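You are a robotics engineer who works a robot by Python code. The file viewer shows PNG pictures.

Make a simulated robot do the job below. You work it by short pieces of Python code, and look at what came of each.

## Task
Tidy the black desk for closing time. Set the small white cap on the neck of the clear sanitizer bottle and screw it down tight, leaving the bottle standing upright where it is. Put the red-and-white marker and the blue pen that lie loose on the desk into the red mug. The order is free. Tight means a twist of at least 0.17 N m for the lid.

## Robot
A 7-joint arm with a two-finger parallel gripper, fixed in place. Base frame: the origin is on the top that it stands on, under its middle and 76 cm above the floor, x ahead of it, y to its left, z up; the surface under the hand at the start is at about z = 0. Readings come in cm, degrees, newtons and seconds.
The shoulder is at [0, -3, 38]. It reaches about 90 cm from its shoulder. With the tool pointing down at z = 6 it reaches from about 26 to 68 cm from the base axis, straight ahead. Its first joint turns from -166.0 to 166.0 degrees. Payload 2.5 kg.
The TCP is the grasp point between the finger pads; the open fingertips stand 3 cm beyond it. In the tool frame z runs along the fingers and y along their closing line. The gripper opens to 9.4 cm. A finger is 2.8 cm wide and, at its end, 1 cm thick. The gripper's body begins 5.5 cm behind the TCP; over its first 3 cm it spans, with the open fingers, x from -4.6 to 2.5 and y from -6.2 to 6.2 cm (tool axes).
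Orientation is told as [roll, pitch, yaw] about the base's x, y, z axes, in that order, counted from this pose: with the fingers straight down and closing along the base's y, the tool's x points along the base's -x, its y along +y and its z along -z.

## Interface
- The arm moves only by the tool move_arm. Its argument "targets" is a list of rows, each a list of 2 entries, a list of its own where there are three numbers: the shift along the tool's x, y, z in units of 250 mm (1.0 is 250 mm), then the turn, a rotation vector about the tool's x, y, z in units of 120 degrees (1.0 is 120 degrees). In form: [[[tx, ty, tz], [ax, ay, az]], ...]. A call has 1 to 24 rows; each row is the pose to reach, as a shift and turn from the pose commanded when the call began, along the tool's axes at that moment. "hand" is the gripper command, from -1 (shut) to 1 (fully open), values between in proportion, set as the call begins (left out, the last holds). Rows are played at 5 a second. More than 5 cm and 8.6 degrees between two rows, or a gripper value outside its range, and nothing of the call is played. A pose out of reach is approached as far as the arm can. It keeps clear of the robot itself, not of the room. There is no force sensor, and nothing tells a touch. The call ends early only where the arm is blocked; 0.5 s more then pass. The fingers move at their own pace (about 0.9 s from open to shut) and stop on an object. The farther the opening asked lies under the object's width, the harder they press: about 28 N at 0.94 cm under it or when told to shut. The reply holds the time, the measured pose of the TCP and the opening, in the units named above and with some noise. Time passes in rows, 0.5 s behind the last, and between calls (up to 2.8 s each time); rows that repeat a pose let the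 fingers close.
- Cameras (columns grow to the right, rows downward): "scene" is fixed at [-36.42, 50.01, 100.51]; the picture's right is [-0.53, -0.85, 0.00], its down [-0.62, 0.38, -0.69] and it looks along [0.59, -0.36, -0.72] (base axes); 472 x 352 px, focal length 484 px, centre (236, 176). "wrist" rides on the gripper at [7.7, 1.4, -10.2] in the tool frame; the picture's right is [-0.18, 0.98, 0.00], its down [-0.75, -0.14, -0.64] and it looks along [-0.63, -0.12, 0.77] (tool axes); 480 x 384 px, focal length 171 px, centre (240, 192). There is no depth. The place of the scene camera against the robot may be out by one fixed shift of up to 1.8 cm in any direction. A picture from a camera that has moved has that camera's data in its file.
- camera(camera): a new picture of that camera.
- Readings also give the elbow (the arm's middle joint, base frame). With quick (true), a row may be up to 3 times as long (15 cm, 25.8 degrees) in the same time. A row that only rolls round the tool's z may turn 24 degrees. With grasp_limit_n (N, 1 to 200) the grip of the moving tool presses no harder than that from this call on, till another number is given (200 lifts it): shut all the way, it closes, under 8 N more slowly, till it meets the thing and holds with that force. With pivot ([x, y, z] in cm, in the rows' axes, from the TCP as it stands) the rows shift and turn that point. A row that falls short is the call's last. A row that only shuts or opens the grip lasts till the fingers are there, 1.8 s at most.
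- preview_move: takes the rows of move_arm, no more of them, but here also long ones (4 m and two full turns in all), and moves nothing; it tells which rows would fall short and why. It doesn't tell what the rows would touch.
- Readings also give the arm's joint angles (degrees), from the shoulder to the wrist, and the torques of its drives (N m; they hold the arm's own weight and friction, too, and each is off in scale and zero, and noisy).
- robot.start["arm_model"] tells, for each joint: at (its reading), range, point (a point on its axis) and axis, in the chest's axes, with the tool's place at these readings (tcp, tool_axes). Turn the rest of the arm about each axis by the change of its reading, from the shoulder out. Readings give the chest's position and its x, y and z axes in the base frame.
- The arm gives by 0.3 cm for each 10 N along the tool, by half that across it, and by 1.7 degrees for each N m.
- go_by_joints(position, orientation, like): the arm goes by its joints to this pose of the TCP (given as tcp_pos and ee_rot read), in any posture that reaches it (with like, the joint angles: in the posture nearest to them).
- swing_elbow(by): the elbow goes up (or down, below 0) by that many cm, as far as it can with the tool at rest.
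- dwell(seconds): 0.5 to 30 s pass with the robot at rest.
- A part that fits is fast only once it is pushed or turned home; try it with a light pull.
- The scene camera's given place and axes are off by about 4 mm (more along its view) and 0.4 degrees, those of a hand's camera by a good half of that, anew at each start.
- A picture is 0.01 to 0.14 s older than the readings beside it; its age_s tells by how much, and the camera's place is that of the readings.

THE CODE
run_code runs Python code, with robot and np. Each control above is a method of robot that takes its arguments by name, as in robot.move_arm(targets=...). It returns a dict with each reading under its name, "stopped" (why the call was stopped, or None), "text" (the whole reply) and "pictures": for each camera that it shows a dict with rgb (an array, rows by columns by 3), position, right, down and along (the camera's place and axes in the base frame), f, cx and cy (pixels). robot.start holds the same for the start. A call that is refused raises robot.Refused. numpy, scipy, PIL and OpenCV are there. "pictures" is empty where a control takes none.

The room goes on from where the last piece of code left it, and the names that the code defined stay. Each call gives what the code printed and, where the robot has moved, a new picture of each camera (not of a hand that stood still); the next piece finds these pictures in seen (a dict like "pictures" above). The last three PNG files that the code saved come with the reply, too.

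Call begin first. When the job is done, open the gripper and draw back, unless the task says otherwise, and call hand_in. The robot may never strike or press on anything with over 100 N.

Request:
begin()

```text
The code runs in /workdir/runs/start0.
t: 0.0
tcp_pos: [24.25, 34.54, 39.62]
ee_rot: [0.0, 0.0, 0.0]
width: 9.4
joint angles: [-56.0, 16.9, 1.2, 100.9, -0.4, 62.2, 57.4]
joint torques: [0.15, -14.02, 0.43, -7.19, -0.01, -0.01, -0.05]
elbow: [8.07, 8.66, 71.78]
chest position: [0.08, 0.02, 38.05]
chest axes: [[1.0, -0.0002, 0.0], [0.0002, 1.0, 0.0], [0.0, 0.0, 1.0]]
at 0 s; pictures: scene, wrist
```

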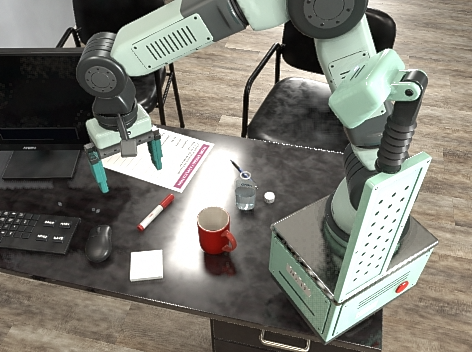

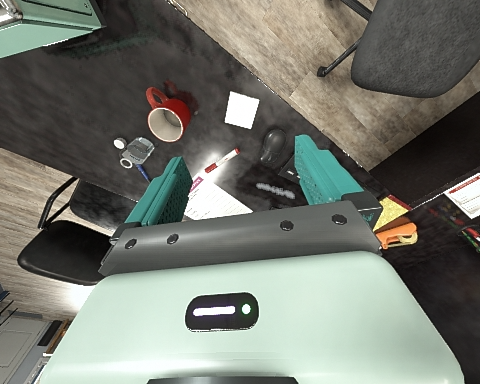

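```python
from PIL import Image
import cv2
s=robot.start
print(s.keys())
print(s['arm_model'])
for k,p in s['pictures'].items():
    print(k,{a:b for a,b in p.items() if a!='rgb'})
def up(p,name,box=None,k=3):
    im=Image.fromarray(p['rgb'])
    if box: im=im.crop(box)
    im=im.resize((int(im.width*k),int(im.height*k)),Image.BICUBIC); im.save(name)
up(s['pictures']['scene'],'a.png',(100,110,320,300),5)
up(s['pictures']['wrist'],'b.png',(90,60,310,230),5)
print(s['text'])
```

```text
dict_keys(['stopped', 'text', 't', 'tcp_pos', 'ee_rot', 'width', 'joint angles', 'joint torques', 'elbow', 'chest position', 'chest axes', 'pictures', 'arm_model'])
{'at': [-56.01, 16.93, 1.22, 100.89, -0.4, 62.17, 57.37], 'range': [[-164.0, 164.0], [-84.0, 118.0], [-147.0, 147.0], [2.0, 147.0], [-164.0, 164.0], [-115.0, 115.0], [-172.0, 172.0]], 'point': [[0.0, -3.0, -11.0], [0.0, -3.0, 0.0], [1.79, -0.35, 10.5], [7.88, 8.83, 33.9], [13.79, 18.01, 32.36], [24.31, 34.43, 22.07], [24.31, 34.43, 15.07]], 'axis': [[0.0, 0.0, -1.0], [-0.8291, 0.5591, 0.0], [0.1628, 0.2414, 0.9567], [-0.8403, 0.542, 0.0062], [0.477, 0.7448, -0.4666], [-0.8421, 0.5393, 0.0], [0.0001, 0.0002, -1.0]], 'slides': [False, False, False, False, False, False, False], 'tcp': [24.31, 34.44, 1.57], 'tool_axes': [[-1.0, 0.0002, -0.0001], [0.0002, 1.0, 0.0002], [0.0001, 0.0002, -1.0]]}
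scene {'position': array([-36.42,  50.01, 100.51]), 'right': array([-0.5253, -0.8509,  0.    ]), 'down': array([-0.6155,  0.38  , -0.6904]), 'along': array([ 0.5875, -0.3627, -0.7234]), 'f': 483.6, 'cx': 236.0, 'cy': 176.0, 'age_s': 0.03}
wrist {'position': array([16.77, 35.94, 49.93]), 'right': array([ 1.837e-01,  9.830e-01, -4.000e-04]), 'down': array([ 0.7535, -0.1405,  0.6423]), 'along': array([ 0.6313, -0.1183, -0.7665]), 'f': 171.1, 'cx': 240.0, 'cy': 192.0, 'age_s': 0.039}
t: 0.0
tcp_pos: [24.25, 34.54, 39.62]
ee_rot: [0.0, 0.0, 0.0]
width: 9.4
joint angles: [-56.0, 16.9, 1.2, 100.9, -0.4, 62.2, 57.4]
joint torques: [0.15, -14.02, 0.43, -7.19, -0.01, -0.01, -0.05]
elbow: [8.07, 8.66, 71.78]
chest position: [0.08, 0.02, 38.05]
chest axes: [[1.0, -0.0002, 0.0], [0.0002, 1.0, 0.0], [0.0, 0.0, 1.0]]
at 0 s; pictures: a.png, b.png
```

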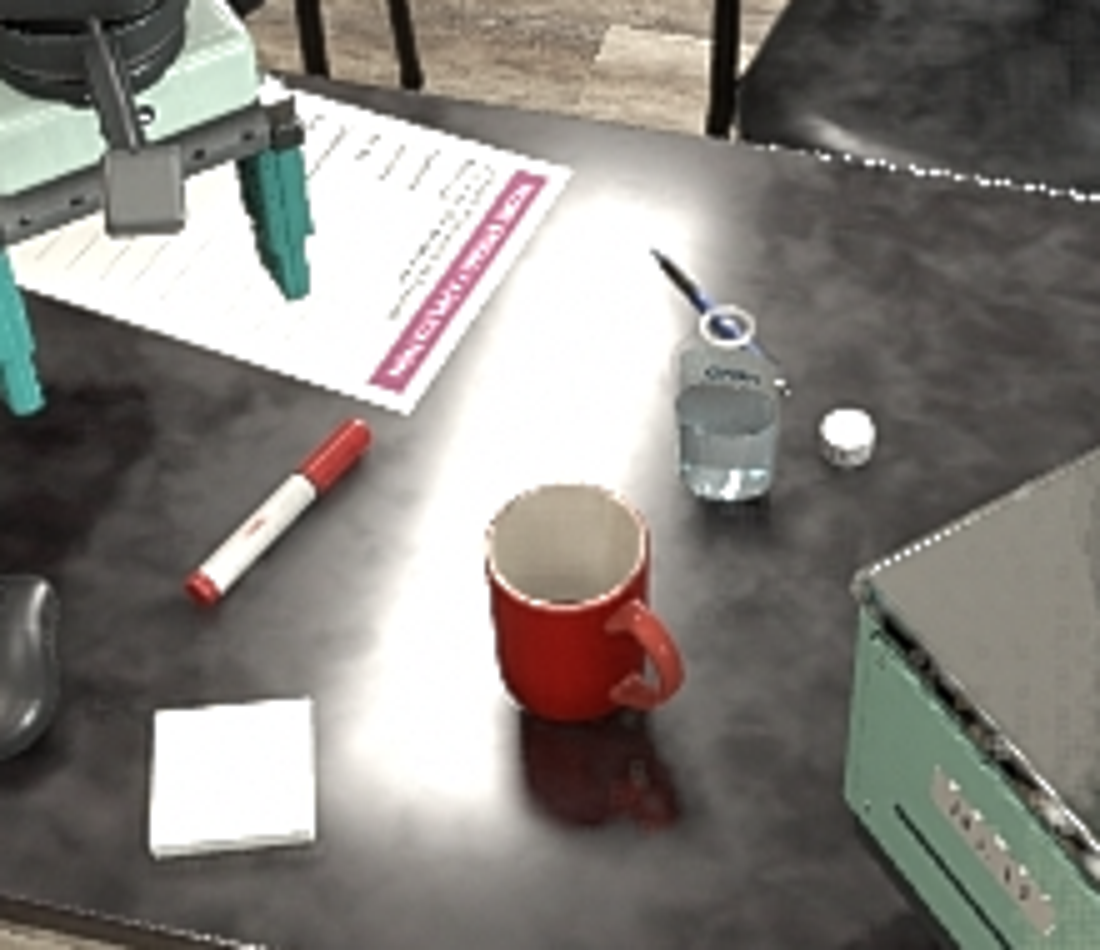

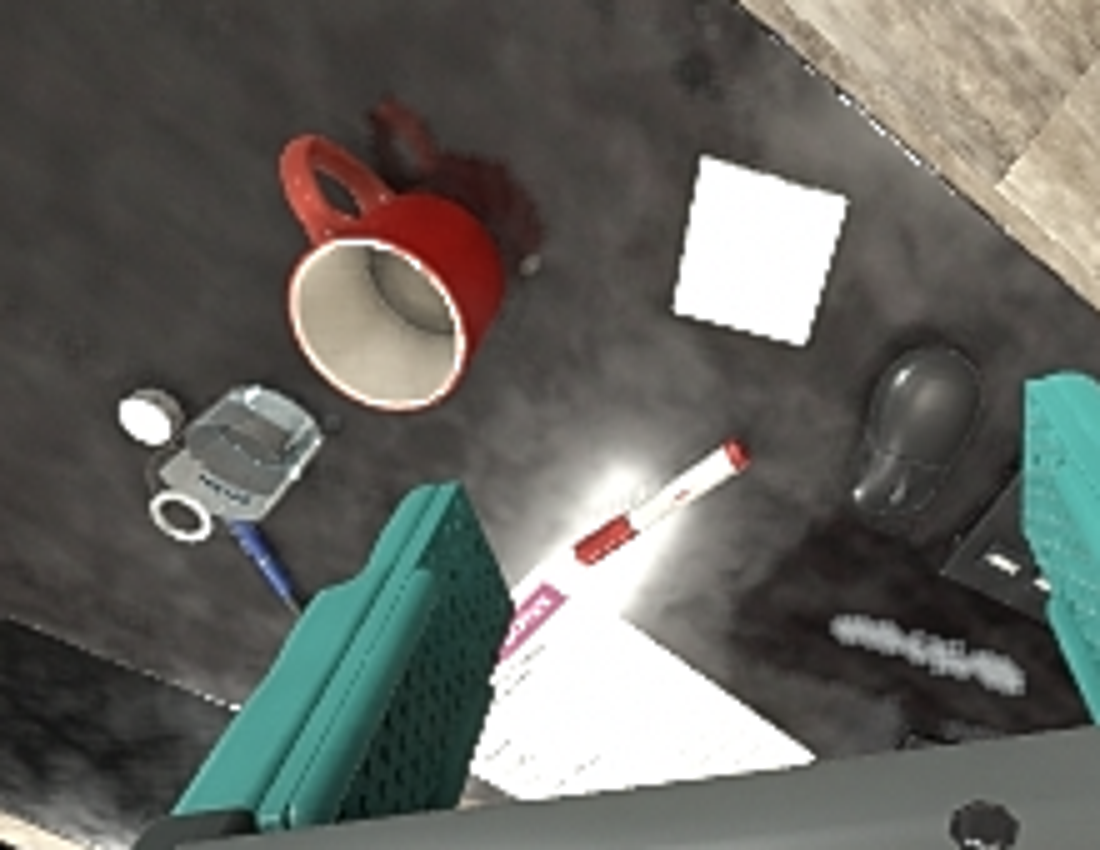

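```python
from scipy.spatial.transform import Rotation as Rot
from PIL import ImageDraw
np.set_printoptions(precision=2,suppress=True,linewidth=150)
R0=np.diag([-1.,1,-1])
def Rof(rpy): return Rot.from_euler('xyz',rpy,degrees=True).as_matrix()@R0
def rpyof(R): return Rot.from_matrix(R@R0).as_euler('xyz',degrees=True)
def ray(p,u,v):
    d=p['along']+p['right']*(u-p['cx'])/p['f']+p['down']*(v-p['cy'])/p['f']
    return np.array(p['position'],float),d/np.linalg.norm(d)
def onz(p,u,v,z=0):
    o,d=ray(p,u,v); return o+d*(z-o[2])/d[2]
def proj(p,X):
    d=np.asarray(X,float)-p['position']; z=d@p['along']
    return np.stack([p['cx']+p['f']*(d@p['right'])/z,p['cy']+p['f']*(d@p['down'])/z],-1)
def tri(*obs):
    A=np.zeros((3,3));b=np.zeros(3);rs=[]
    for p,u,v in obs:
        o,d=ray(p,u,v);M=np.eye(3)-np.outer(d,d);A+=M;b+=M@o;rs.append((o,M))
    X=np.linalg.solve(A,b)
    return X,np.array([np.linalg.norm(M@(X-o)) for o,M in rs])
S0=s['pictures']['scene'];W0=s['pictures']['wrist']
sa=lambda x,y:(S0,100+x/5-.5,110+y/5-.5)
wb=lambda x,y:(W0,90+x/5-.5,60+y/5-.5)
for n,a,b in [('cap',(848,430),(146,418)),('neck',(727,326),(181,516)),('mug',(568,545),(378,325)),('marker end',(200,590),(738,455)),('marker cap',(360,430),(582,556)),('note',(313,698),(674,314)),('note2',(153,857),(848,200))]:
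    print(n,tri(sa(*a),wb(*b)))
print('pen',onz(*sa(652,248),0.5),onz(*sa(785,390),0.5))
```

```text
cap (array([30.65, -1.55,  4.44]), array([0.32, 0.32]))
neck (array([32.5 ,  4.97, 14.25]), array([0.35, 0.35]))
mug (array([26.1 , 17.75, 12.61]), array([0.13, 0.13]))
marker end (array([38.53, 31.39,  5.08]), array([0.37, 0.37]))
marker cap (array([41.81, 21.1 ,  7.63]), array([0.01, 0.01]))
note (array([30.51, 29.4 ,  4.09]), array([0.2, 0.2]))
note2 (array([27.33, 39.14,  2.45]), array([0.35, 0.35]))
pen [51.63 -2.23  0.5 ] [38.01 -2.67  0.5 ]
at 0 s; pictures: none, as the robot has not moved
```

```python
class St: pass
st=St(); st.p=np.array([24.28,34.5,39.62]); st.R=Rof([0,0,0]); st.last=s
def rows_to(way,step=4.0,ang=7.0):
    # way: list of (p,R); returns rows relative to the commanded pose
    rows=[];p0,Ra=st.p,st.R
    for p1,Rb in way:
        p1=np.asarray(p1,float)
        rv=Rot.from_matrix(Ra.T@Rb).as_rotvec()
        n=max(1,int(np.ceil(max(np.linalg.norm(p1-p0)/step,np.degrees(np.linalg.norm(rv))/ang)-1e-6)))
        for i in range(1,n+1):
            rows.append((p0+(p1-p0)*i/n,Ra@Rot.from_rotvec(rv*i/n).as_matrix()))
        p0,Ra=p1,Rb
    return rows
def rel(rows):
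    return [[(st.R.T@(p-st.p)/25).tolist(),(np.degrees(Rot.from_matrix(st.R.T@R).as_rotvec())/120).tolist()] for p,R in rows]
def brief(r):
    print('t',r['t'],'tcp',r['tcp_pos'],'rot',r['ee_rot'],'w',r['width'],'| cmd',st.p,rpyof(st.R),'| stop',r['stopped'])
    print('   q',r['joint angles'],'tau',r['joint torques'])
def play(rows,hand=None,quiet=False,**kw):
    while rows:
        ch=[]
        for pr in rows[:24]:
            if ch and np.degrees(Rot.from_matrix(st.R.T@pr[1]).magnitude())>170: break
            ch.append(pr)
        rows=rows[len(ch):]
        a=dict(targets=rel(ch),**kw)
        if hand is not None: a['hand']=hand
        r=robot.move_arm(**a); st.last=r
        st.p,st.R=ch[-1]
        if r['stopped']:
            print('STOPPED',r['text']); st.p=np.array(r['tcp_pos']); st.R=Rof(r['ee_rot']); raise RuntimeError('stopped')
    if not quiet: brief(r)
    return r
def go(p=None,rpy=None,R=None,step=4.0,ang=7.0,hand=None,hold=0,**kw):
    p=st.p if p is None else np.array(p,float)
    R=(st.R if rpy is None else Rof(rpy)) if R is None else R
    rows=rows_to([(p,R)],step,ang); rows+= [rows[-1]]*hold
    return play(rows,hand,**kw)
def prev(p,rpy=None,R=None):
    R=Rof(rpy) if R is None else R
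    print(robot.preview_move(targets=rel([(np.array(p,float),R)]))['text'])
def hw(w): return w/9.4*2-1
V={}
def snap(name,cam='wrist'):
    r=robot.camera(camera=cam); p=r['pictures'][cam]; V[name]=p; return p
r=go([33,20,28],[0,0,0]); print(r['text']); print(r['pictures'].keys())
up(snap('a1'),'a.png',(0,0,480,260),2.5)
r=go([38,3,27],[0,0,0]); up(snap('a2'),'b.png',(0,0,480,260),2.5)
r=go([42,-10,25],[0,0,0]); up(snap('a3'),'c.png',(0,0,480,260),2.5)
```

```text
t 1.7 tcp [33.2, 20.08, 27.88] rot [0.1, 0.1, 0.0] w 9.4 | cmd [33. 20. 28.] [0. 0. 0.] | stop None
   q [-37.5, 21.3, -3.2, 118.8, 1.9, 40.0, 33.0] tau [-0.13, -13.91, 0.3, -4.87, -0.07, -0.08, -0.03]
t: 1.7
tcp_pos: [33.2, 20.08, 27.88]
ee_rot: [0.1, 0.1, 0.0]
width: 9.4
joint angles: [-37.5, 21.3, -3.2, 118.8, 1.9, 40.0, 33.0]
joint torques: [-0.13, -13.91, 0.3, -4.87, -0.07, -0.08, -0.03]
elbow: [13.39, 6.84, 70.54]
joints allow a turn about the tool's z of: [200.0, -270.0]
chest position: [0.08, 0.02, 38.05]
chest axes: [[1.0, 0.0, 0.0], [0.0, 1.0, 0.0], [0.0, 0.0, 1.0]]
dict_keys([])
t 3.2 tcp [37.71, 2.87, 26.63] rot [0.1, 0.0, 0.0] w 9.4 | cmd [38.  3. 27.] [0. 0. 0.] | stop None
   q [-14.4, 19.9, -6.4, 124.0, 3.9, 36.3, 5.3] tau [-0.13, -13.49, 0.17, -5.4, -0.18, 0.16, -0.02]
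t 4.7 tcp [41.85, -10.15, 24.53] rot [0.1, 0.0, 0.0] w 9.4 | cmd [ 42. -10.  25.] [0. 0. 0.] | stop None
   q [3.8, 27.5, -7.2, 115.6, 5.6, 37.2, -14.7] tau [-0.51, -16.26, 0.01, -5.23, -0.11, -0.1, 0.0]
at 5 s; pictures: scene, wrist, a.png, b.png, c.png
```

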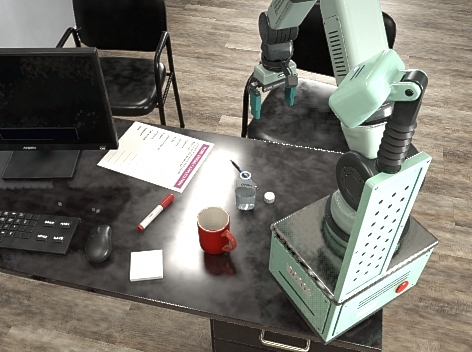

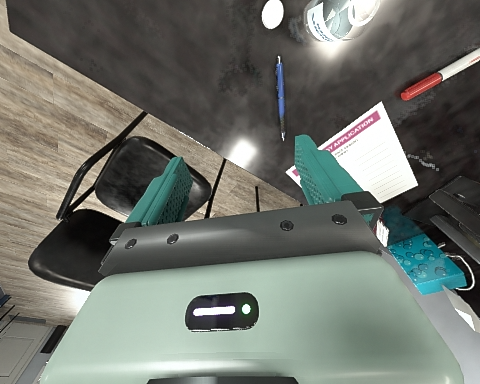

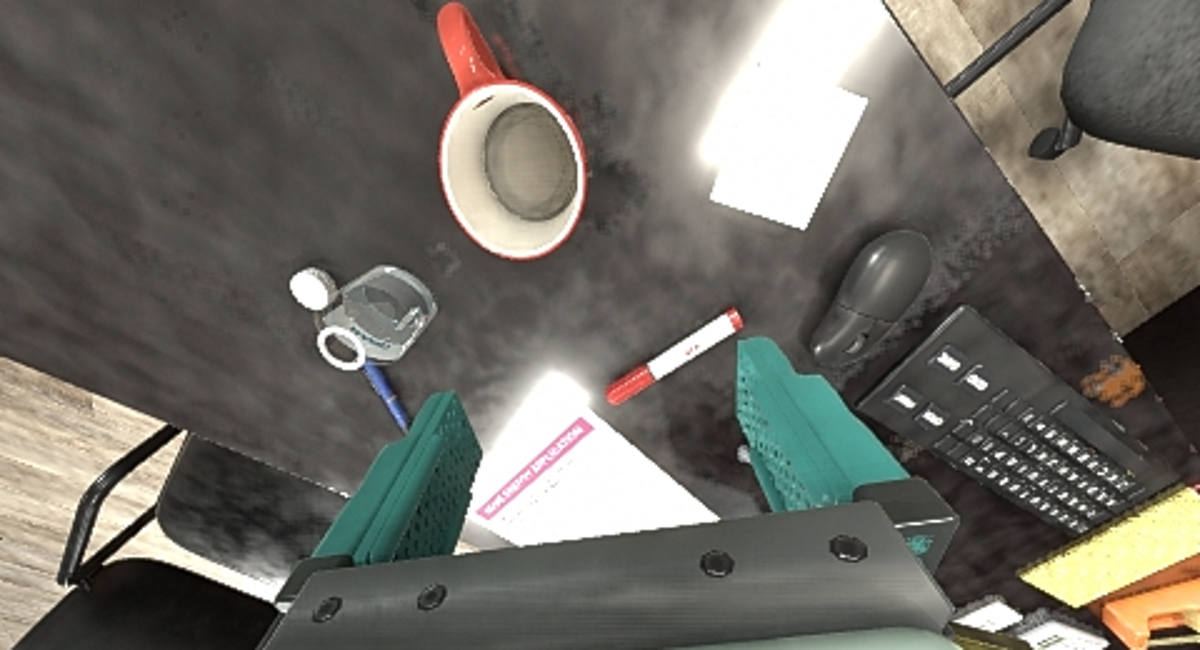

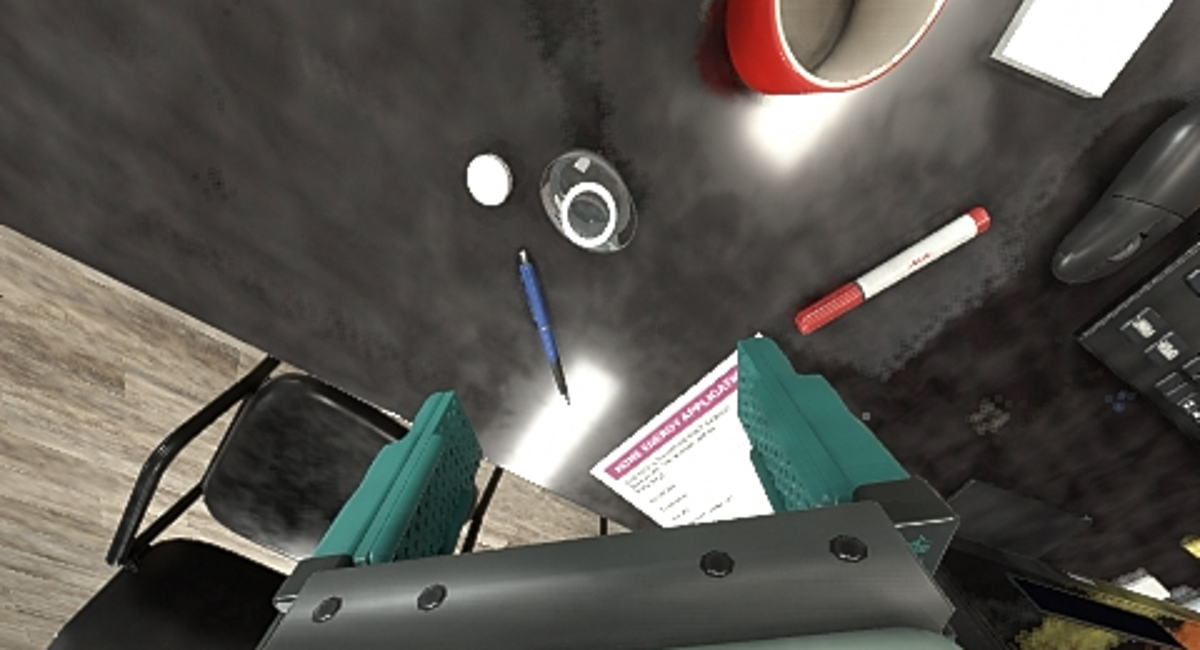

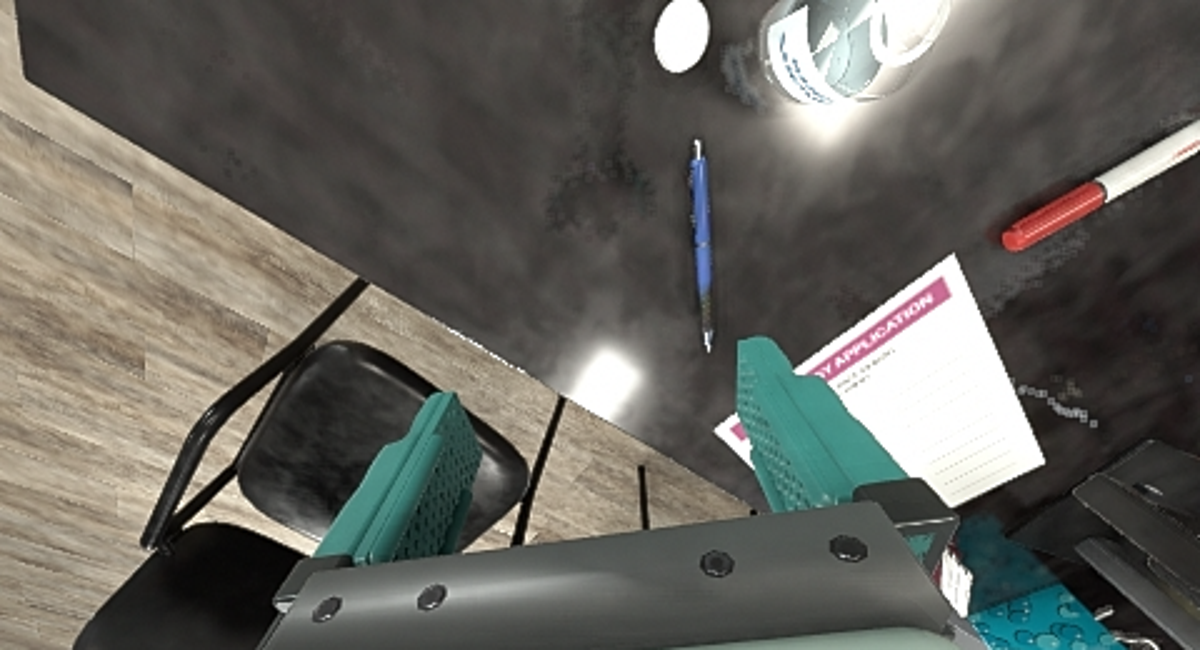

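```python
def o(n,x,y,k=2.5,x0=0,y0=0): return (V[n],x0+x/k-.5,y0+y/k-.5)
for n in V: print(n,V[n]['position'],V[n]['along'],V[n]['age_s'])
T={}
for n,ob in [('cap',[o('a1',309,290),o('a2',487,180),o('a3',681,35),wb(146,418)]),
 ('neck',[o('a1',341,348),o('a2',588,215),wb(181,516)]),
 ('pen button',[o('a2',522,250),o('a3',697,140)]),
 ('pen tip',[o('a2',569,404),o('a3',709,352)]),
 ('mk cap',[o('a1',610,396),o('a2',799,325),o('a3',1005,241)]),
 ('mk end',[o('a1',738,317),o('a2',987,217),wb(745,452)]),
 ('paper1',[o('a2',590,471),o('a3',714,430)]),
 ('paper2',[o('a2',759,333),o('a3',954,254)]),
 ('note',[o('a1',711,198),o('a2',992,55),wb(674,314)]),
 ('note',[o('a1',805,229),o('a2',1099,97),wb(805,346)]),
 ('mug',[o('a1',513,170),wb(378,325),sa(568,545)])]:
    T[n]=tri(*ob);print(n,T[n])
r=robot.dwell(seconds=1.0);brief(r)
```

```text
a1 [25.62 21.36 38.06] [ 0.63 -0.12 -0.77] 0.035
a2 [30.02  4.39 36.98] [ 0.63 -0.12 -0.77] 0.032
a3 [34.39 -8.77 34.88] [ 0.63 -0.12 -0.77] 0.046
cap (array([31.5 , -3.78,  1.32]), array([0.11, 0.06, 0.11, 0.1 ]))
neck (array([33.37,  3.14, 11.71]), array([0.05, 0.03, 0.04]))
pen button (array([36.32, -2.9 ,  0.06]), array([0.05, 0.05]))
pen tip (array([50.58, -2.5 , -0.24]), array([0.28, 0.28]))
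mk cap (array([46.07, 18.53,  0.45]), array([0.1 , 0.13, 0.07]))
mk end (array([40.31, 30.88,  0.96]), array([0.29, 0.15, 0.17]))
paper1 (array([58.88, -2.18, -0.14]), array([0.03, 0.03]))
paper2 (array([46.48, 15.51, -0.09]), array([0.04, 0.04]))
note (array([31.39, 28.6 ,  0.36]), array([0.1 , 0.11, 0.21]))
note (array([34.57, 35.61,  0.77]), array([0.08, 0.05, 0.04]))
mug (array([26.57, 17.12, 11.64]), array([0.4 , 0.36, 0.3 ]))
t 5.7 tcp [41.83, -10.11, 24.54] rot [0.0, 0.0, 0.0] w 9.4 | cmd [ 42. -10.  25.] [0. 0. 0.] | stop None
   q [3.7, 27.5, -7.3, 115.7, 5.6, 37.1, -14.6] tau [0.17, -15.67, 0.05, -4.93, 0.04, -0.08, -0.14]
at 6 s; pictures: scene, wrist
```

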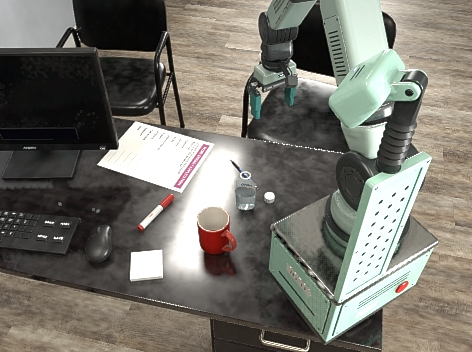

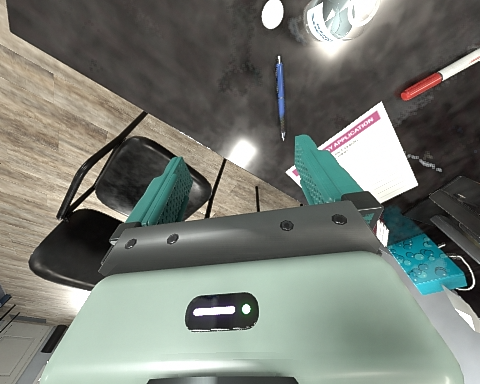

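```python
P={}
def snap(name,cam='wrist'):
    r=robot.camera(camera=cam); p=r['pictures'][cam]; V[name]=p; P[name]=r; return p
def sheet(names,box,k,fn,cols=3):
    ims=[Image.fromarray(V[n]['rgb']).crop(box).resize((int((box[2]-box[0])*k),int((box[3]-box[1])*k)),Image.BICUBIC) for n in names]
    w,h=ims[0].size; rows=(len(ims)+cols-1)//cols
    S=Image.new('RGB',(w*cols,h*rows))
    for i,im in enumerate(ims):
        ImageDraw.Draw(im).text((4,4),names[i],fill=(255,255,0)); S.paste(im,(w*(i%cols),h*(i//cols)))
    S.save(fn)
go([33.4,3.1,25],[0,0,0]); go([33.4,3.1,20],[0,0,0],hold=2); snap('b0'); print(P['b0']['text'])
for y in (-45,-90,-135):
    go(rpy=[0,0,y],hold=2); snap('b%d'%y)
    if y==-90: snap('s1','scene')
sheet(['b0','b-45','b-90','b-135'],(120,30,360,220),2.8,'a.png',2)
up(V['s1'],'b.png',(170,60,320,230),6)
```

```text
t 6.9 tcp [33.36, 2.81, 24.86] rot [-0.1, -0.1, 0.0] w 9.4 | cmd [33.4  3.1 25. ] [0. 0. 0.] | stop None
   q [-15.5, 17.6, -6.1, 133.0, 3.5, 29.4, 6.6] tau [0.13, -11.49, 0.13, -4.18, 0.01, 0.14, -0.08]
t 7.8 tcp [33.14, 2.9, 19.72] rot [0.0, 0.0, 0.0] w 9.4 | cmd [33.4  3.1 20. ] [0. 0. 0.] | stop None
   q [-14.0, 25.5, -4.4, 134.5, 5.5, 20.2, 4.9] tau [0.23, -13.74, 0.75, -3.11, 0.0, 0.02, -0.03]
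taken
t 9.7 tcp [33.38, 3.1, 19.96] rot [0.1, 0.0, -45.1] w 9.4 | cmd [33.4  3.1 20. ] [  0.   0. -45.] | stop None
   q [-24.0, 26.1, -15.8, 134.1, 19.1, 21.7, 37.0] tau [0.24, -12.55, -0.36, -3.9, -0.02, -0.05, -0.07]
t 11.7 tcp [33.42, 3.13, 19.96] rot [0.0, 0.2, -89.9] w 9.4 | cmd [33.4  3.1 20. ] [  0.   0. -90.] | stop None
   q [-33.6, 27.9, -27.0, 134.0, 31.8, 24.0, 69.7] tau [0.24, -13.19, -1.27, -3.84, 0.05, 0.04, 0.02]
t 13.6 tcp [33.43, 3.14, 19.92] rot [0.0, 0.2, -135.1] w 9.4 | cmd [33.4  3.1 20. ] [   0.    0. -135.] | stop None
   q [-44.0, 31.3, -39.6, 134.0, 45.0, 28.1, 102.4] tau [0.4, -12.45, -1.27, -3.61, -0.1, -0.15, -0.12]
at 14 s; pictures: scene, wrist, a.png, b.png
```

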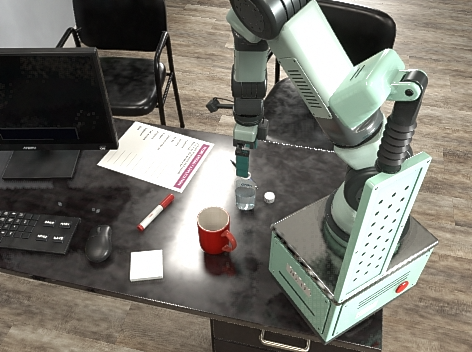

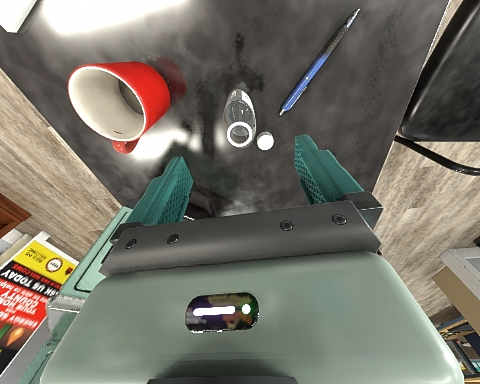

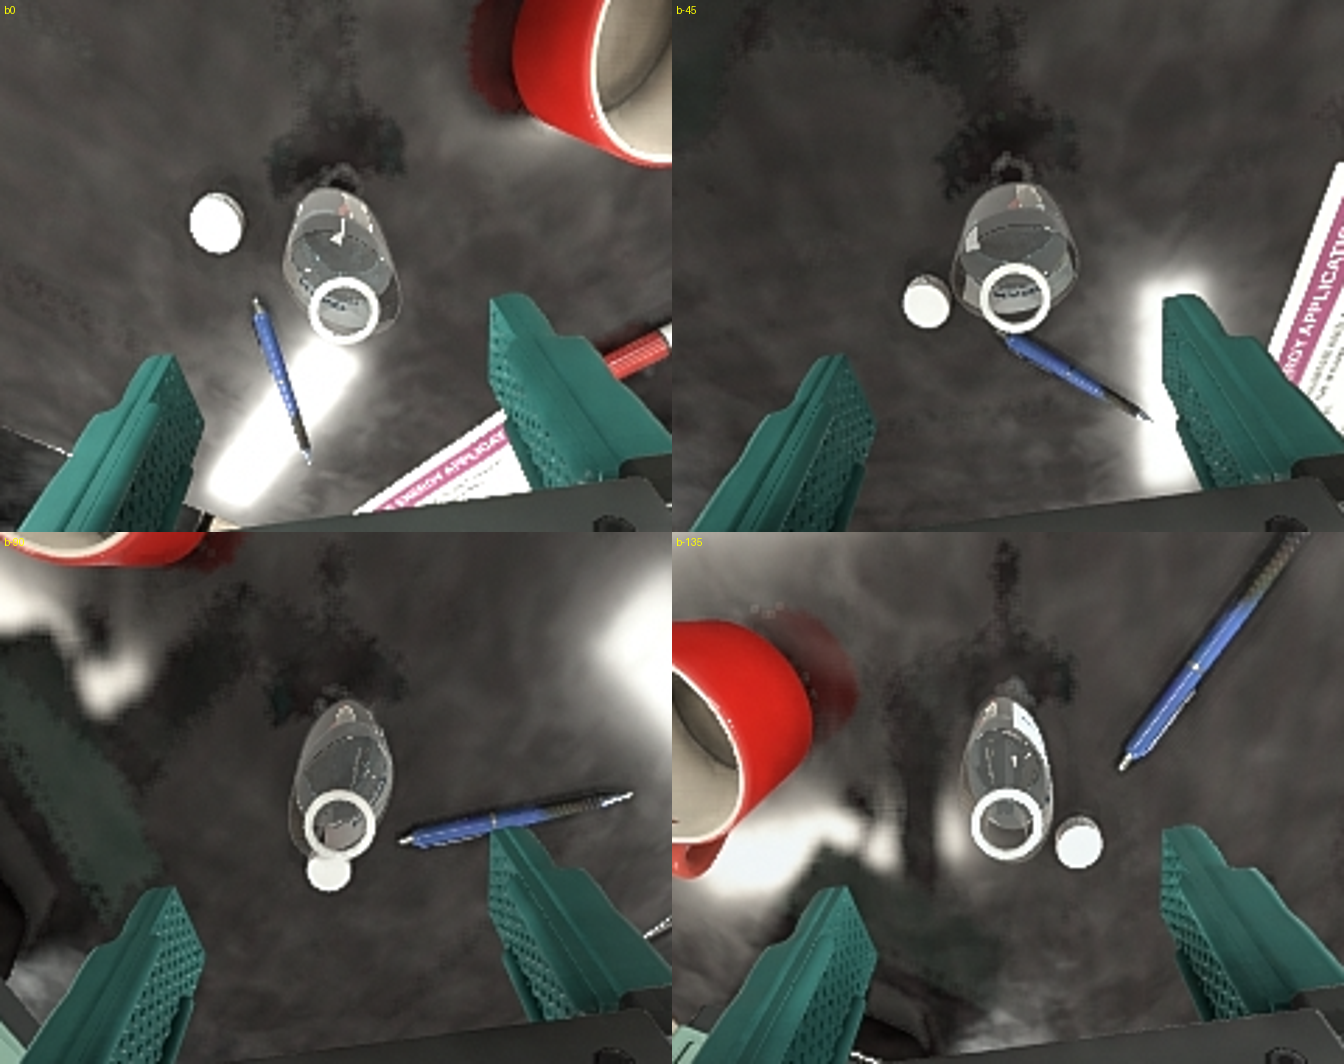

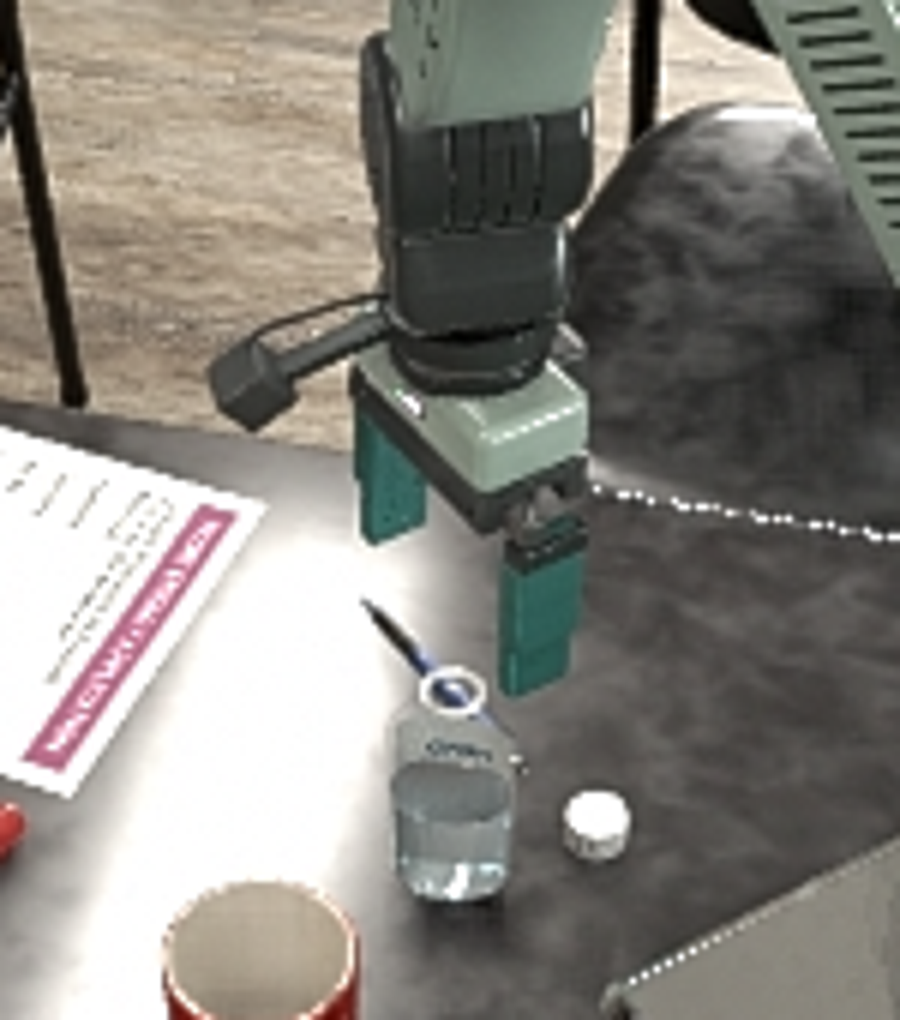

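```python
def snap(name,cam='wrist',n=5):
    ps=[robot.camera(camera=cam)['pictures'][cam] for i in range(n)]
    p=dict(ps[-1])
    for k in ('position','right','down','along'): p[k]=np.mean([q[k] for q in ps],0)
    p['sd']=np.std([q['position'] for q in ps],0)
    p['rgb']=np.mean([q['rgb'].astype(float) for q in ps],0).round().astype(np.uint8)
    p['cmd']=(st.p.copy(),st.R.copy()); V[name]=p; return p
p=snap('c-135');print(p['sd'],p['position'],V['b-135']['position'])
for y in (-70,0,45,90,135):
    r=go(rpy=[0,0,y],hold=2); p=snap('c%d'%y); print(p['sd'])
print(r['text'])
sheet(['c0','c45','c90','c135'],(120,30,360,220),2.8,'a.png',2)
```

```text
[0. 0. 0.] [39.88  7.36 30.3 ] [39.88  7.36 30.3 ]
t 16.2 tcp [33.57, 3.03, 20.0] rot [0.1, 0.0, -70.1] w 9.4 | cmd [33.4  3.1 20. ] [  0.   0. -70.] | stop None
   q [-30.6, 27.1, -23.5, 133.8, 27.5, 23.3, 54.0] tau [0.38, -13.17, -0.22, -3.28, -0.17, -0.07, -0.08]
[0. 0. 0.]
t 18.7 tcp [33.3, 3.05, 19.93] rot [-0.1, 0.0, 0.3] w 9.4 | cmd [33.4  3.1 20. ] [0. 0. 0.] | stop None
   q [-14.8, 25.3, -5.2, 134.3, 6.6, 20.6, 3.7] tau [-0.24, -13.51, -0.05, -3.24, 0.05, -0.03, -0.11]
[0. 0. 0.]
t 20.6 tcp [33.49, 2.95, 19.79] rot [0.1, -0.1, 45.1] w 9.4 | cmd [33.4  3.1 20. ] [ 0.  0. 45.] | stop None
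   q [-4.5, 25.5, 6.4, 134.0, -7.4, 20.7, -27.9] tau [0.26, -13.51, 1.45, -3.53, 0.07, 0.08, -0.04]
[0. 0. 0.]
t 22.6 tcp [33.44, 2.97, 19.81] rot [0.0, -0.3, 89.7] w 9.4 | cmd [33.4  3.1 20. ] [ 0.  0. 90.] | stop None
   q [5.5, 26.4, 18.0, 134.0, -21.0, 22.0, -59.5] tau [0.19, -12.74, 1.92, -3.36, -0.07, 0.05, -0.07]
[0. 0. 0.]
t 24.5 tcp [33.46, 3.08, 20.14] rot [0.0, -0.1, 134.9] w 9.4 | cmd [33.4  3.1 20. ] [  0.   0. 135.] | stop None
   q [15.4, 28.3, 29.8, 133.9, -33.9, 24.9, -92.4] tau [0.17, -13.46, 2.77, -3.89, 0.06, -0.04, 0.02]
[0. 0. 0.]
t: 24.5
tcp_pos: [33.46, 3.08, 20.14]
ee_rot: [0.0, -0.1, 134.9]
width: 9.4
joint angles: [15.4, 28.3, 29.8, 133.9, -33.9, 24.9, -92.4]
joint torques: [0.17, -13.46, 2.77, -3.89, 0.06, -0.04, 0.02]
elbow: [19.91, -6.65, 68.41]
joints allow a turn about the tool's z of: [360.0, -110.0]
chest position: [0.08, 0.02, 38.05]
chest axes: [[1.0, 0.0, 0.0], [0.0, 1.0, 0.0], [0.0, 0.0, 1.0]]
at 25 s; pictures: scene, wrist, a.png
```

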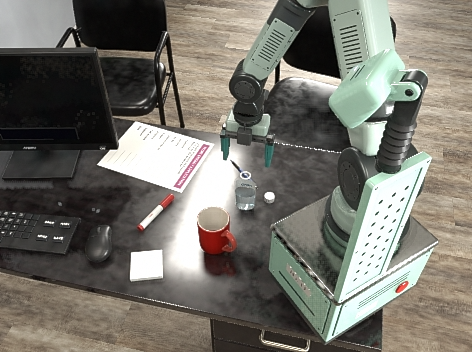

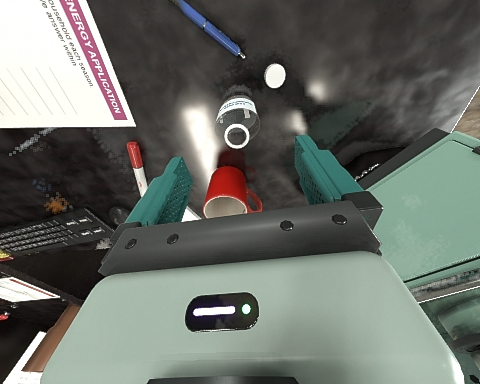

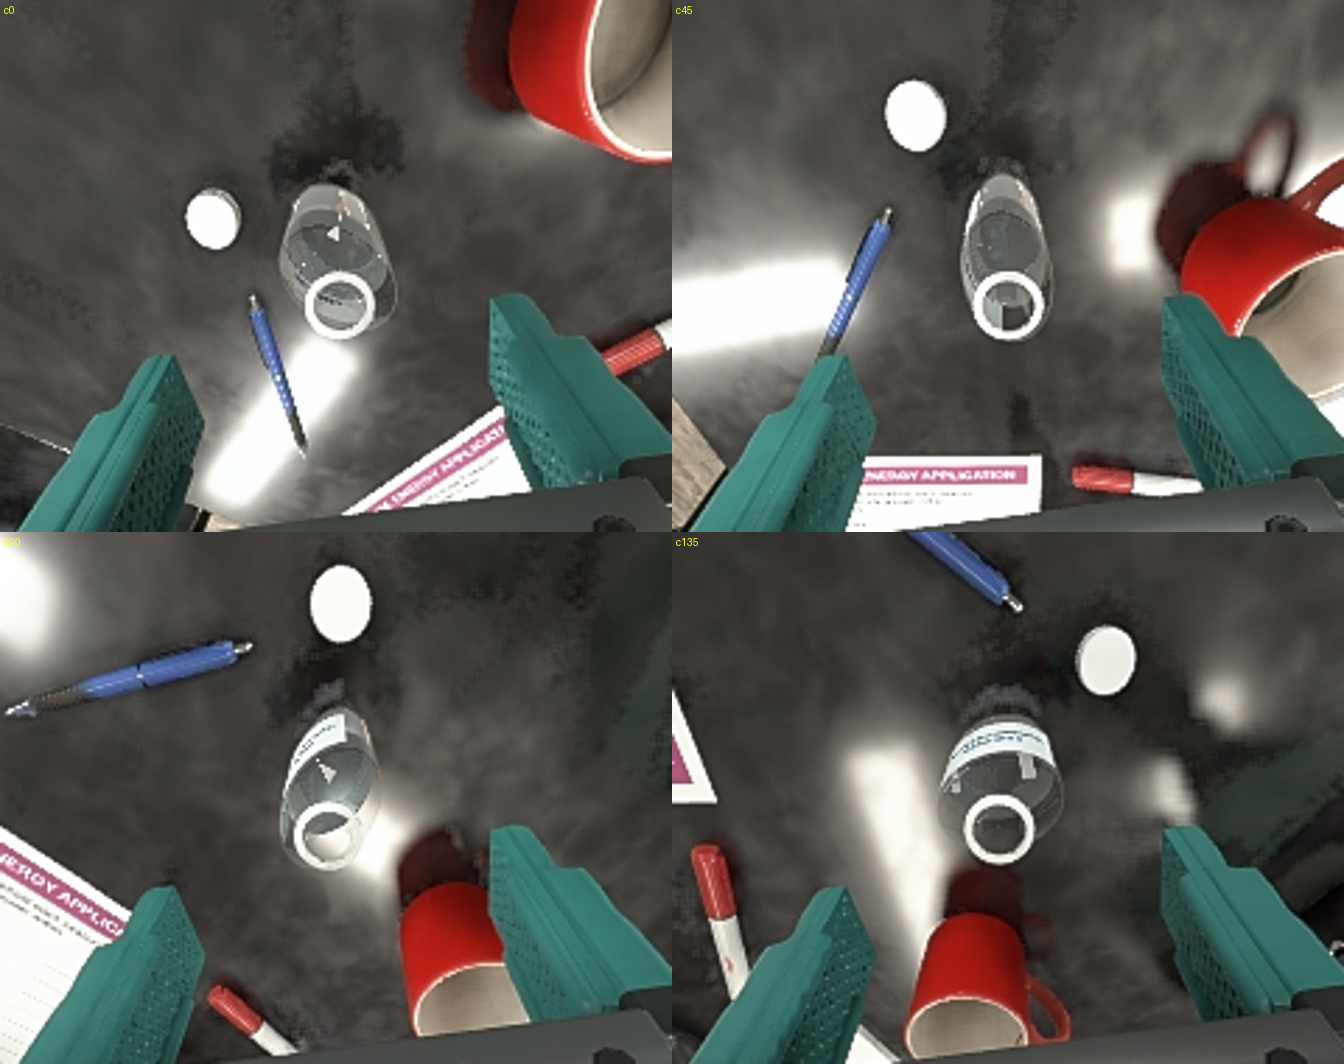

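```python
from scipy.optimize import least_squares, minimize
from scipy.ndimage import map_coordinates
def circ(c,r,n=72):
    a=np.linspace(0,2*np.pi,n,endpoint=False)
    return np.asarray(c)+r*np.stack([np.cos(a),np.sin(a),0*a],1)
def samp(g,uv): return map_coordinates(g,[uv[...,1],uv[...,0]],order=1,mode='nearest')
def gray(p): return p['rgb'].astype(float).min(2)
def fit_ring(p,c0,r0=1.15,dw=0.3):
    g=gray(p)
    def f(x):
        c=[x[0],x[1],c0[2]]
        return -(samp(g,proj(p,circ(c,x[2]))).mean()-.5*samp(g,proj(p,circ(c,x[2]+dw))).mean()-.5*samp(g,proj(p,circ(c,x[2]-dw))).mean())
    best=min(([c0[0]+a,c0[1]+b,r0] for a in np.arange(-.6,.61,.1) for b in np.arange(-.6,.61,.1)),key=f)
    x=minimize(f,best,method='Nelder-Mead',options=dict(initial_simplex=np.array(best)+np.vstack([np.zeros(3),np.eye(3)*.05]))).x
    return x,-f(x),proj(p,[x[0],x[1],c0[2]])
def fit_disc(p,c0,r0=1.5,dw=0.15):
    g=np.clip(gray(p),120,255)
    def f(x):
        c=[x[0],x[1],c0[2]]
        return -(samp(g,proj(p,circ(c,x[2]-dw))).mean()-samp(g,proj(p,circ(c,x[2]+dw))).mean())
    best=min(([c0[0]+a,c0[1]+b,r0] for a in np.arange(-.8,.81,.1) for b in np.arange(-.8,.81,.1)),key=f)
    x=minimize(f,best,method='Nelder-Mead',options=dict(initial_simplex=np.array(best)+np.vstack([np.zeros(3),np.eye(3)*.05]))).x
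    return x,-f(x),proj(p,[x[0],x[1],c0[2]])
obsN={};obsC={}
names=['a1','a2','a3','b0','b-45','b-90','b-135','c-70','c0','c45','c90','c135']
for n in names:
    x,sc,uv=fit_ring(V[n],[33.37,3.14,11.7]); x2,sc2,uv2=fit_disc(V[n],[31.5,-3.8,1.5])
    print(n,x,round(sc),uv,'|',x2,round(sc2),uv2)
    if n!='a3': obsN[n]=uv
    obsC[n]=uv2
print(tri(*[(V[n],*obsN[n]) for n in obsN]))
print(tri(*[(V[n],*obsC[n]) for n in obsC]))
```

```text
a1 [33.43  3.08  1.2 ] 122 [136.09 139.03] | [31.61 -3.82  1.41] 112 [123.39 116.25]
a2 [33.43  3.18  1.23] 163 [234.95  85.78] | [31.55 -3.63  1.39] 127 [194.66  71.9 ]
a3 [33.66  3.02  1.14] 29 [362.77   7.91] | [31.65 -3.74  1.43] 114 [272.23  13.71]
b0 [33.31  3.16  1.2 ] 118 [242.55 140.88] | [31.51 -3.67  1.39] 121 [196.34 110.61]
b-45 [33.49  3.38  1.23] 161 [242.19 136.38] | [31.6  -3.47  1.39] 120 [210.18 139.04]
b-90 [33.68  3.55  1.24] 138 [240.97 134.69] | [31.78 -3.16  1.39] 98 [237.05 150.83]
b-135 [33.89  3.38  1.23] 147 [239.18 134.33] | [32.02 -3.36  1.4 ] 114 [265.08 142.22]
c-70 [33.59  3.55  1.23] 150 [240.42 134.8 ] | [31.69 -3.26  1.37] 101 [223.57 147.84]
c0 [33.36  3.1   1.21] 120 [241. 139.] | [31.52 -3.74  1.39] 128 [195.1  108.86]
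c45 [33.46  2.98  1.23] 158 [239.59 139.2 ] | [31.61 -3.77  1.41] 131 [206.48  71.42]
c90 [33.85  2.85  1.22] 87 [236.74 138.64] | [32.   -3.92  1.41] 133 [241.34  55.75]
c135 [34.01  2.86  1.23] 173 [236.49 136.25] | [32.24 -3.89  1.4 ] 116 [274.95  75.98]
(array([33.67,  3.12, 11.03]), array([0.44, 0.15, 0.07, 0.04, 0.16, 0.11, 0.16, 0.08, 0.02, 0.24, 0.19]))
(array([31.74, -3.82,  0.7 ]), array([0.45, 0.15, 0.25, 0.09, 0.06, 0.26, 0.17, 0.17, 0.15, 0.01, 0.28, 0.34]))
at 25 s; pictures: none, as the robot has not moved
```

```python
V['w0']=W0
def tool_of(p):
    # tool pose from the camera's given pose
    Rc=np.stack([p['right'],p['down'],p['along']],1); Rt=Rc@RC.T
    return p['position']-Rt@PC,Rt
RC=Rof(s['ee_rot']).T@np.stack([W0['right'],W0['down'],W0['along']],1); RC=Rot.from_matrix(RC).as_matrix()
PC=Rof(s['ee_rot']).T@(W0['position']-np.array(s['tcp_pos'])); print(PC,RC)
for n in names: 
    a,b=tool_of(V[n]); print(n,a,rpyof(b))
def corr(p,he):
    Rc=np.stack([p['right'],p['down'],p['along']],1)
    q=dict(p); R2=Rc@Rot.from_rotvec(np.radians(he[3:6])).as_matrix()
    q['position']=p['position']+Rc@he[:3]; q['right'],q['down'],q['along']=R2.T
    if len(he)>6: q['f']=p['f']*(1+he[6])
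    return q
def sh(x,y,c,r): return np.array([120+(x-672*c)/2.8-.5,30+(y-532*r)/2.8-.5])
def a25(x,y): return np.array([x/2.5-.5,y/2.5-.5])
def w5(x,y): return np.array(wb(x,y)[1:])
obs={'neck':dict(obsN,w0=w5(181,516)),'cap':dict(obsC,w0=w5(146,418)),
 'button':{'a2':a25(522,250),'a3':a25(697,140),'b0':sh(255,298,0,0),'b-90':sh(399,842,0,1),'b-135':sh(1120,770,1,1),'c0':sh(252,294,0,0),'c45':sh(890,208,1,0),'c90':sh(253,647,0,1),'c135':sh(1022,609,1,1)},
 'tip':{'a2':a25(569,404),'a3':a25(709,352),'b0':sh(309,465,0,0),'b-45':sh(1153,420,1,0),'b-90':sh(633,795,0,1),'c90':sh(5,713,0,1)},
 'pap2':{'a2':a25(759,333),'a3':a25(954,254),'c45':sh(1041,455,1,0),'c135':sh(716,801,1,1)},
 'pap1':{'a2':a25(590,471),'a3':a25(714,430),'b0':sh(352,514,0,0)},
 'note1':{'a1':a25(711,198),'a2':a25(992,55),'w0':w5(674,314)},
 'note2':{'a1':a25(805,229),'a2':a25(1099,97),'w0':w5(805,346)},
 'mkcap':{'a1':a25(610,396),'a2':a25(799,325),'a3':a25(1005,241),'c45':sh(1072,476,1,0),'c90':sh(213,989,0,1),'c135':sh(707,846,1,1)}}
def BA(obs,fit_f=False):
    keys=list(obs); X0=np.array([tri(*[(V[n],*uv) for n,uv in obs[k].items()])[0] for k in keys])
    views=sorted({n for k in keys for n in obs[k]})
    def res(x):
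        he=x[:7]; X=x[7:7+3*len(keys)].reshape(-1,3); dv=x[7+3*len(keys):].reshape(-1,6)
        cams={n:corr(corr(V[n],dv[i]),he) for i,n in enumerate(views)}
        out=[he[:3]/0.25,he[3:6]/0.3,[he[6]/(0.01 if fit_f else 1e-5)],(dv[:,:3]/0.05).ravel(),(dv[:,3:]/0.08).ravel()]
        for i,k in enumerate(keys):
            for n,uv in obs[k].items(): out.append((proj(cams[n],X[i])-uv)/(0.2 if k in('neck','cap') else 0.6))
        return np.concatenate(out)
    sol=least_squares(res,np.r_[np.zeros(7),X0.ravel(),np.zeros(6*len(views))],loss='soft_l1')
    sd=np.sqrt(np.diag(np.linalg.inv(sol.jac.T@sol.jac)))
    print('he',sol.x[:6],sol.x[6],'sd',sd[:7],'cost',sol.cost,len(sol.fun))
    X={k:sol.x[7+3*i:10+3*i] for i,k in enumerate(keys)}
    for i,k in enumerate(keys): print(k,X[k],sd[7+3*i:10+3*i])
    return sol.x[:7],X
BA(obs,True)
HE,X=BA(obs)
```

```text
[  7.48   1.4  -10.31] [[-0.18 -0.75 -0.63]
 [ 0.98 -0.14 -0.12]
 [ 0.   -0.64  0.77]]
a1 [33.1  19.98 27.74] [0.09 0.02 0.01]
a2 [37.49  3.02 26.66] [ 0.23  0.04 -0.09]
a3 [ 41.88 -10.16  24.57] [ 0.11 -0.05 -0.04]
b0 [33.02  2.92 19.61] [ 0.06  0.02 -0.14]
b-45 [33.36  3.13 19.89] [  0.07  -0.09 -45.17]
b-90 [33.49  3.16 19.78] [  0.11   0.17 -90.04]
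b-135 [33.63  3.08 19.96] [   0.02    0.21 -134.99]
c-70 [33.57  3.23 19.94] [  0.17  -0.04 -70.02]
c0 [33.22  3.   19.81] [ 0.12 -0.04  0.1 ]
c45 [33.32  2.91 19.82] [ 0.2  -0.11 45.1 ]
c90 [33.47  2.78 19.92] [ 0.06 -0.1  89.81]
c135 [33.62  2.71 20.05] [ -0.05  -0.01 135.07]
he [0.01 0.15 0.13 0.01 0.19 0.1 ] 0.005266882733823455 sd [0.04 0.2  0.24 0.14 0.11 0.11 0.01] cost 34.47331096061356 203
neck [33.73  3.18 11.42] [0.03 0.02 0.33]
cap [31.88 -3.65  1.18] [0.03 0.04 0.35]
button [36.61 -2.88  0.14] [0.05 0.05 0.38]
tip [50.83 -2.5   0.2 ] [0.15 0.07 0.42]
pap2 [46.82 15.58 -0.22] [0.16 0.22 0.51]
pap1 [62.23 -1.32 -4.43] [0.76 0.23 0.96]
note1 [31.62 28.77  0.09] [0.1  0.13 0.4 ]
note2 [34.86 35.69  0.76] [0.11 0.16 0.38]
mkcap [46.49 18.65  0.27] [0.11 0.15 0.4 ]
he [ 0.    0.18  0.15 -0.07  0.23  0.08] 2.106186975242002e-08 sd [0.04 0.22 0.25 0.11 0.1  0.11 0.  ] cost 35.017298426368896 203
neck [33.73  3.18 11.53] [0.03 0.02 0.34]
cap [31.88 -3.65  1.3 ] [0.03 0.04 0.35]
button [36.61 -2.88  0.25] [0.05 0.05 0.38]
tip [50.83 -2.49  0.32] [0.15 0.07 0.42]
pap2 [46.82 15.62 -0.12] [0.16 0.22 0.52]
pap1 [62.13 -1.3  -4.15] [0.76 0.23 0.93]
note1 [31.61 28.81  0.15] [0.1  0.13 0.41]
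note2 [34.85 35.74  0.83] [0.11 0.15 0.4 ]
mkcap [46.48 18.68  0.4 ] [0.11 0.14 0.4 ]
at 25 s; pictures: none, as the robot has not moved
```

```python
def C(n): return corr(V[n],HE)
Rp=Rot.from_euler('x',12,degrees=True).as_matrix()@Rof([0,0,-90]); print(Rp)
capxy=np.array([31.88,-3.65])
def tcp_for_tip(tip,R,d=3.0): return np.array(tip,float)-R[:,2]*d
go([33.4,-4,22],[0,0,135])
go(rpy=[0,0,20]); go(rpy=[0,0,-90],hand=hw(4.6))
go(tcp_for_tip([31.88,-5.5,12],Rp),R=Rp,hold=2); snap('d1',n=1)
go(tcp_for_tip([31.88,-4.2,5],Rp),R=Rp,step=2,hold=2); snap('d2',n=1); snap('s2','scene',1)
for n in ('d1','d2'): print(fit_disc(C(n),[31.88,-3.65,1.4]))
up(V['d2'],'a.png',(120,0,360,230),4)
up(V['s2'],'b.png',(200,110,350,240),6)
```

```text
[[-0.    1.    0.  ]
 [ 0.98  0.    0.21]
 [ 0.21  0.   -0.98]]
t 25.4 tcp [33.13, -4.39, 22.36] rot [-0.1, -0.1, 134.8] w 9.4 | cmd [33.4 -4.  22. ] [  0.   0. 135.] | stop None
   q [32.4, 24.5, 34.6, 134.9, -30.0, 27.8, -108.1] tau [-0.45, -11.79, 2.36, -4.03, -0.14, 0.02, -0.06]
t 29.2 tcp [33.46, -4.09, 21.97] rot [0.0, 0.1, 19.7] w 9.4 | cmd [33.4 -4.  22. ] [ 0.  0. 20.] | stop None
   q [5.6, 21.6, 4.1, 134.7, -3.4, 23.6, -18.4] tau [0.01, -13.11, 0.82, -3.49, 0.0, -0.05, -0.1]
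t 32.7 tcp [33.41, -4.08, 22.07] rot [0.0, 0.0, -90.3] w 4.6 | cmd [33.4 -4.  22. ] [  0.   0. -90.] | stop None
   q [-19.8, 23.4, -24.8, 134.5, 22.5, 25.9, 66.6] tau [-0.37, -11.89, -0.74, -3.96, 0.03, 0.09, 0.0]
t 33.5 tcp [32.15, -6.14, 14.94] rot [0.1, 11.8, -90.0] w 4.6 | cmd [31.88 -6.12 14.93] [  0.  12. -90.] | stop None
   q [12.4, 34.0, -0.5, 135.7, 43.1, 17.4, 35.1] tau [0.9, -14.65, 0.6, -1.84, 0.09, 0.08, -0.09]
t 34.8 tcp [32.1, -4.83, 8.12] rot [0.0, 11.7, -90.0] w 4.6 | cmd [31.88 -4.82  7.93] [  0.  12. -90.] | stop None
   q [22.1, 47.4, 12.6, 134.0, 48.7, 2.9, 28.1] tau [0.38, -16.16, 2.59, -0.38, -0.1, 0.11, -0.04]
(array([31.86, -3.56,  1.41]), np.float64(133.98518349411626), array([236.38, 122.74]))
(array([31.87, -3.59,  1.43]), np.float64(132.4148622621733), array([237.38, 143.59]))
at 35 s; pictures: scene, wrist, a.png, b.png
```

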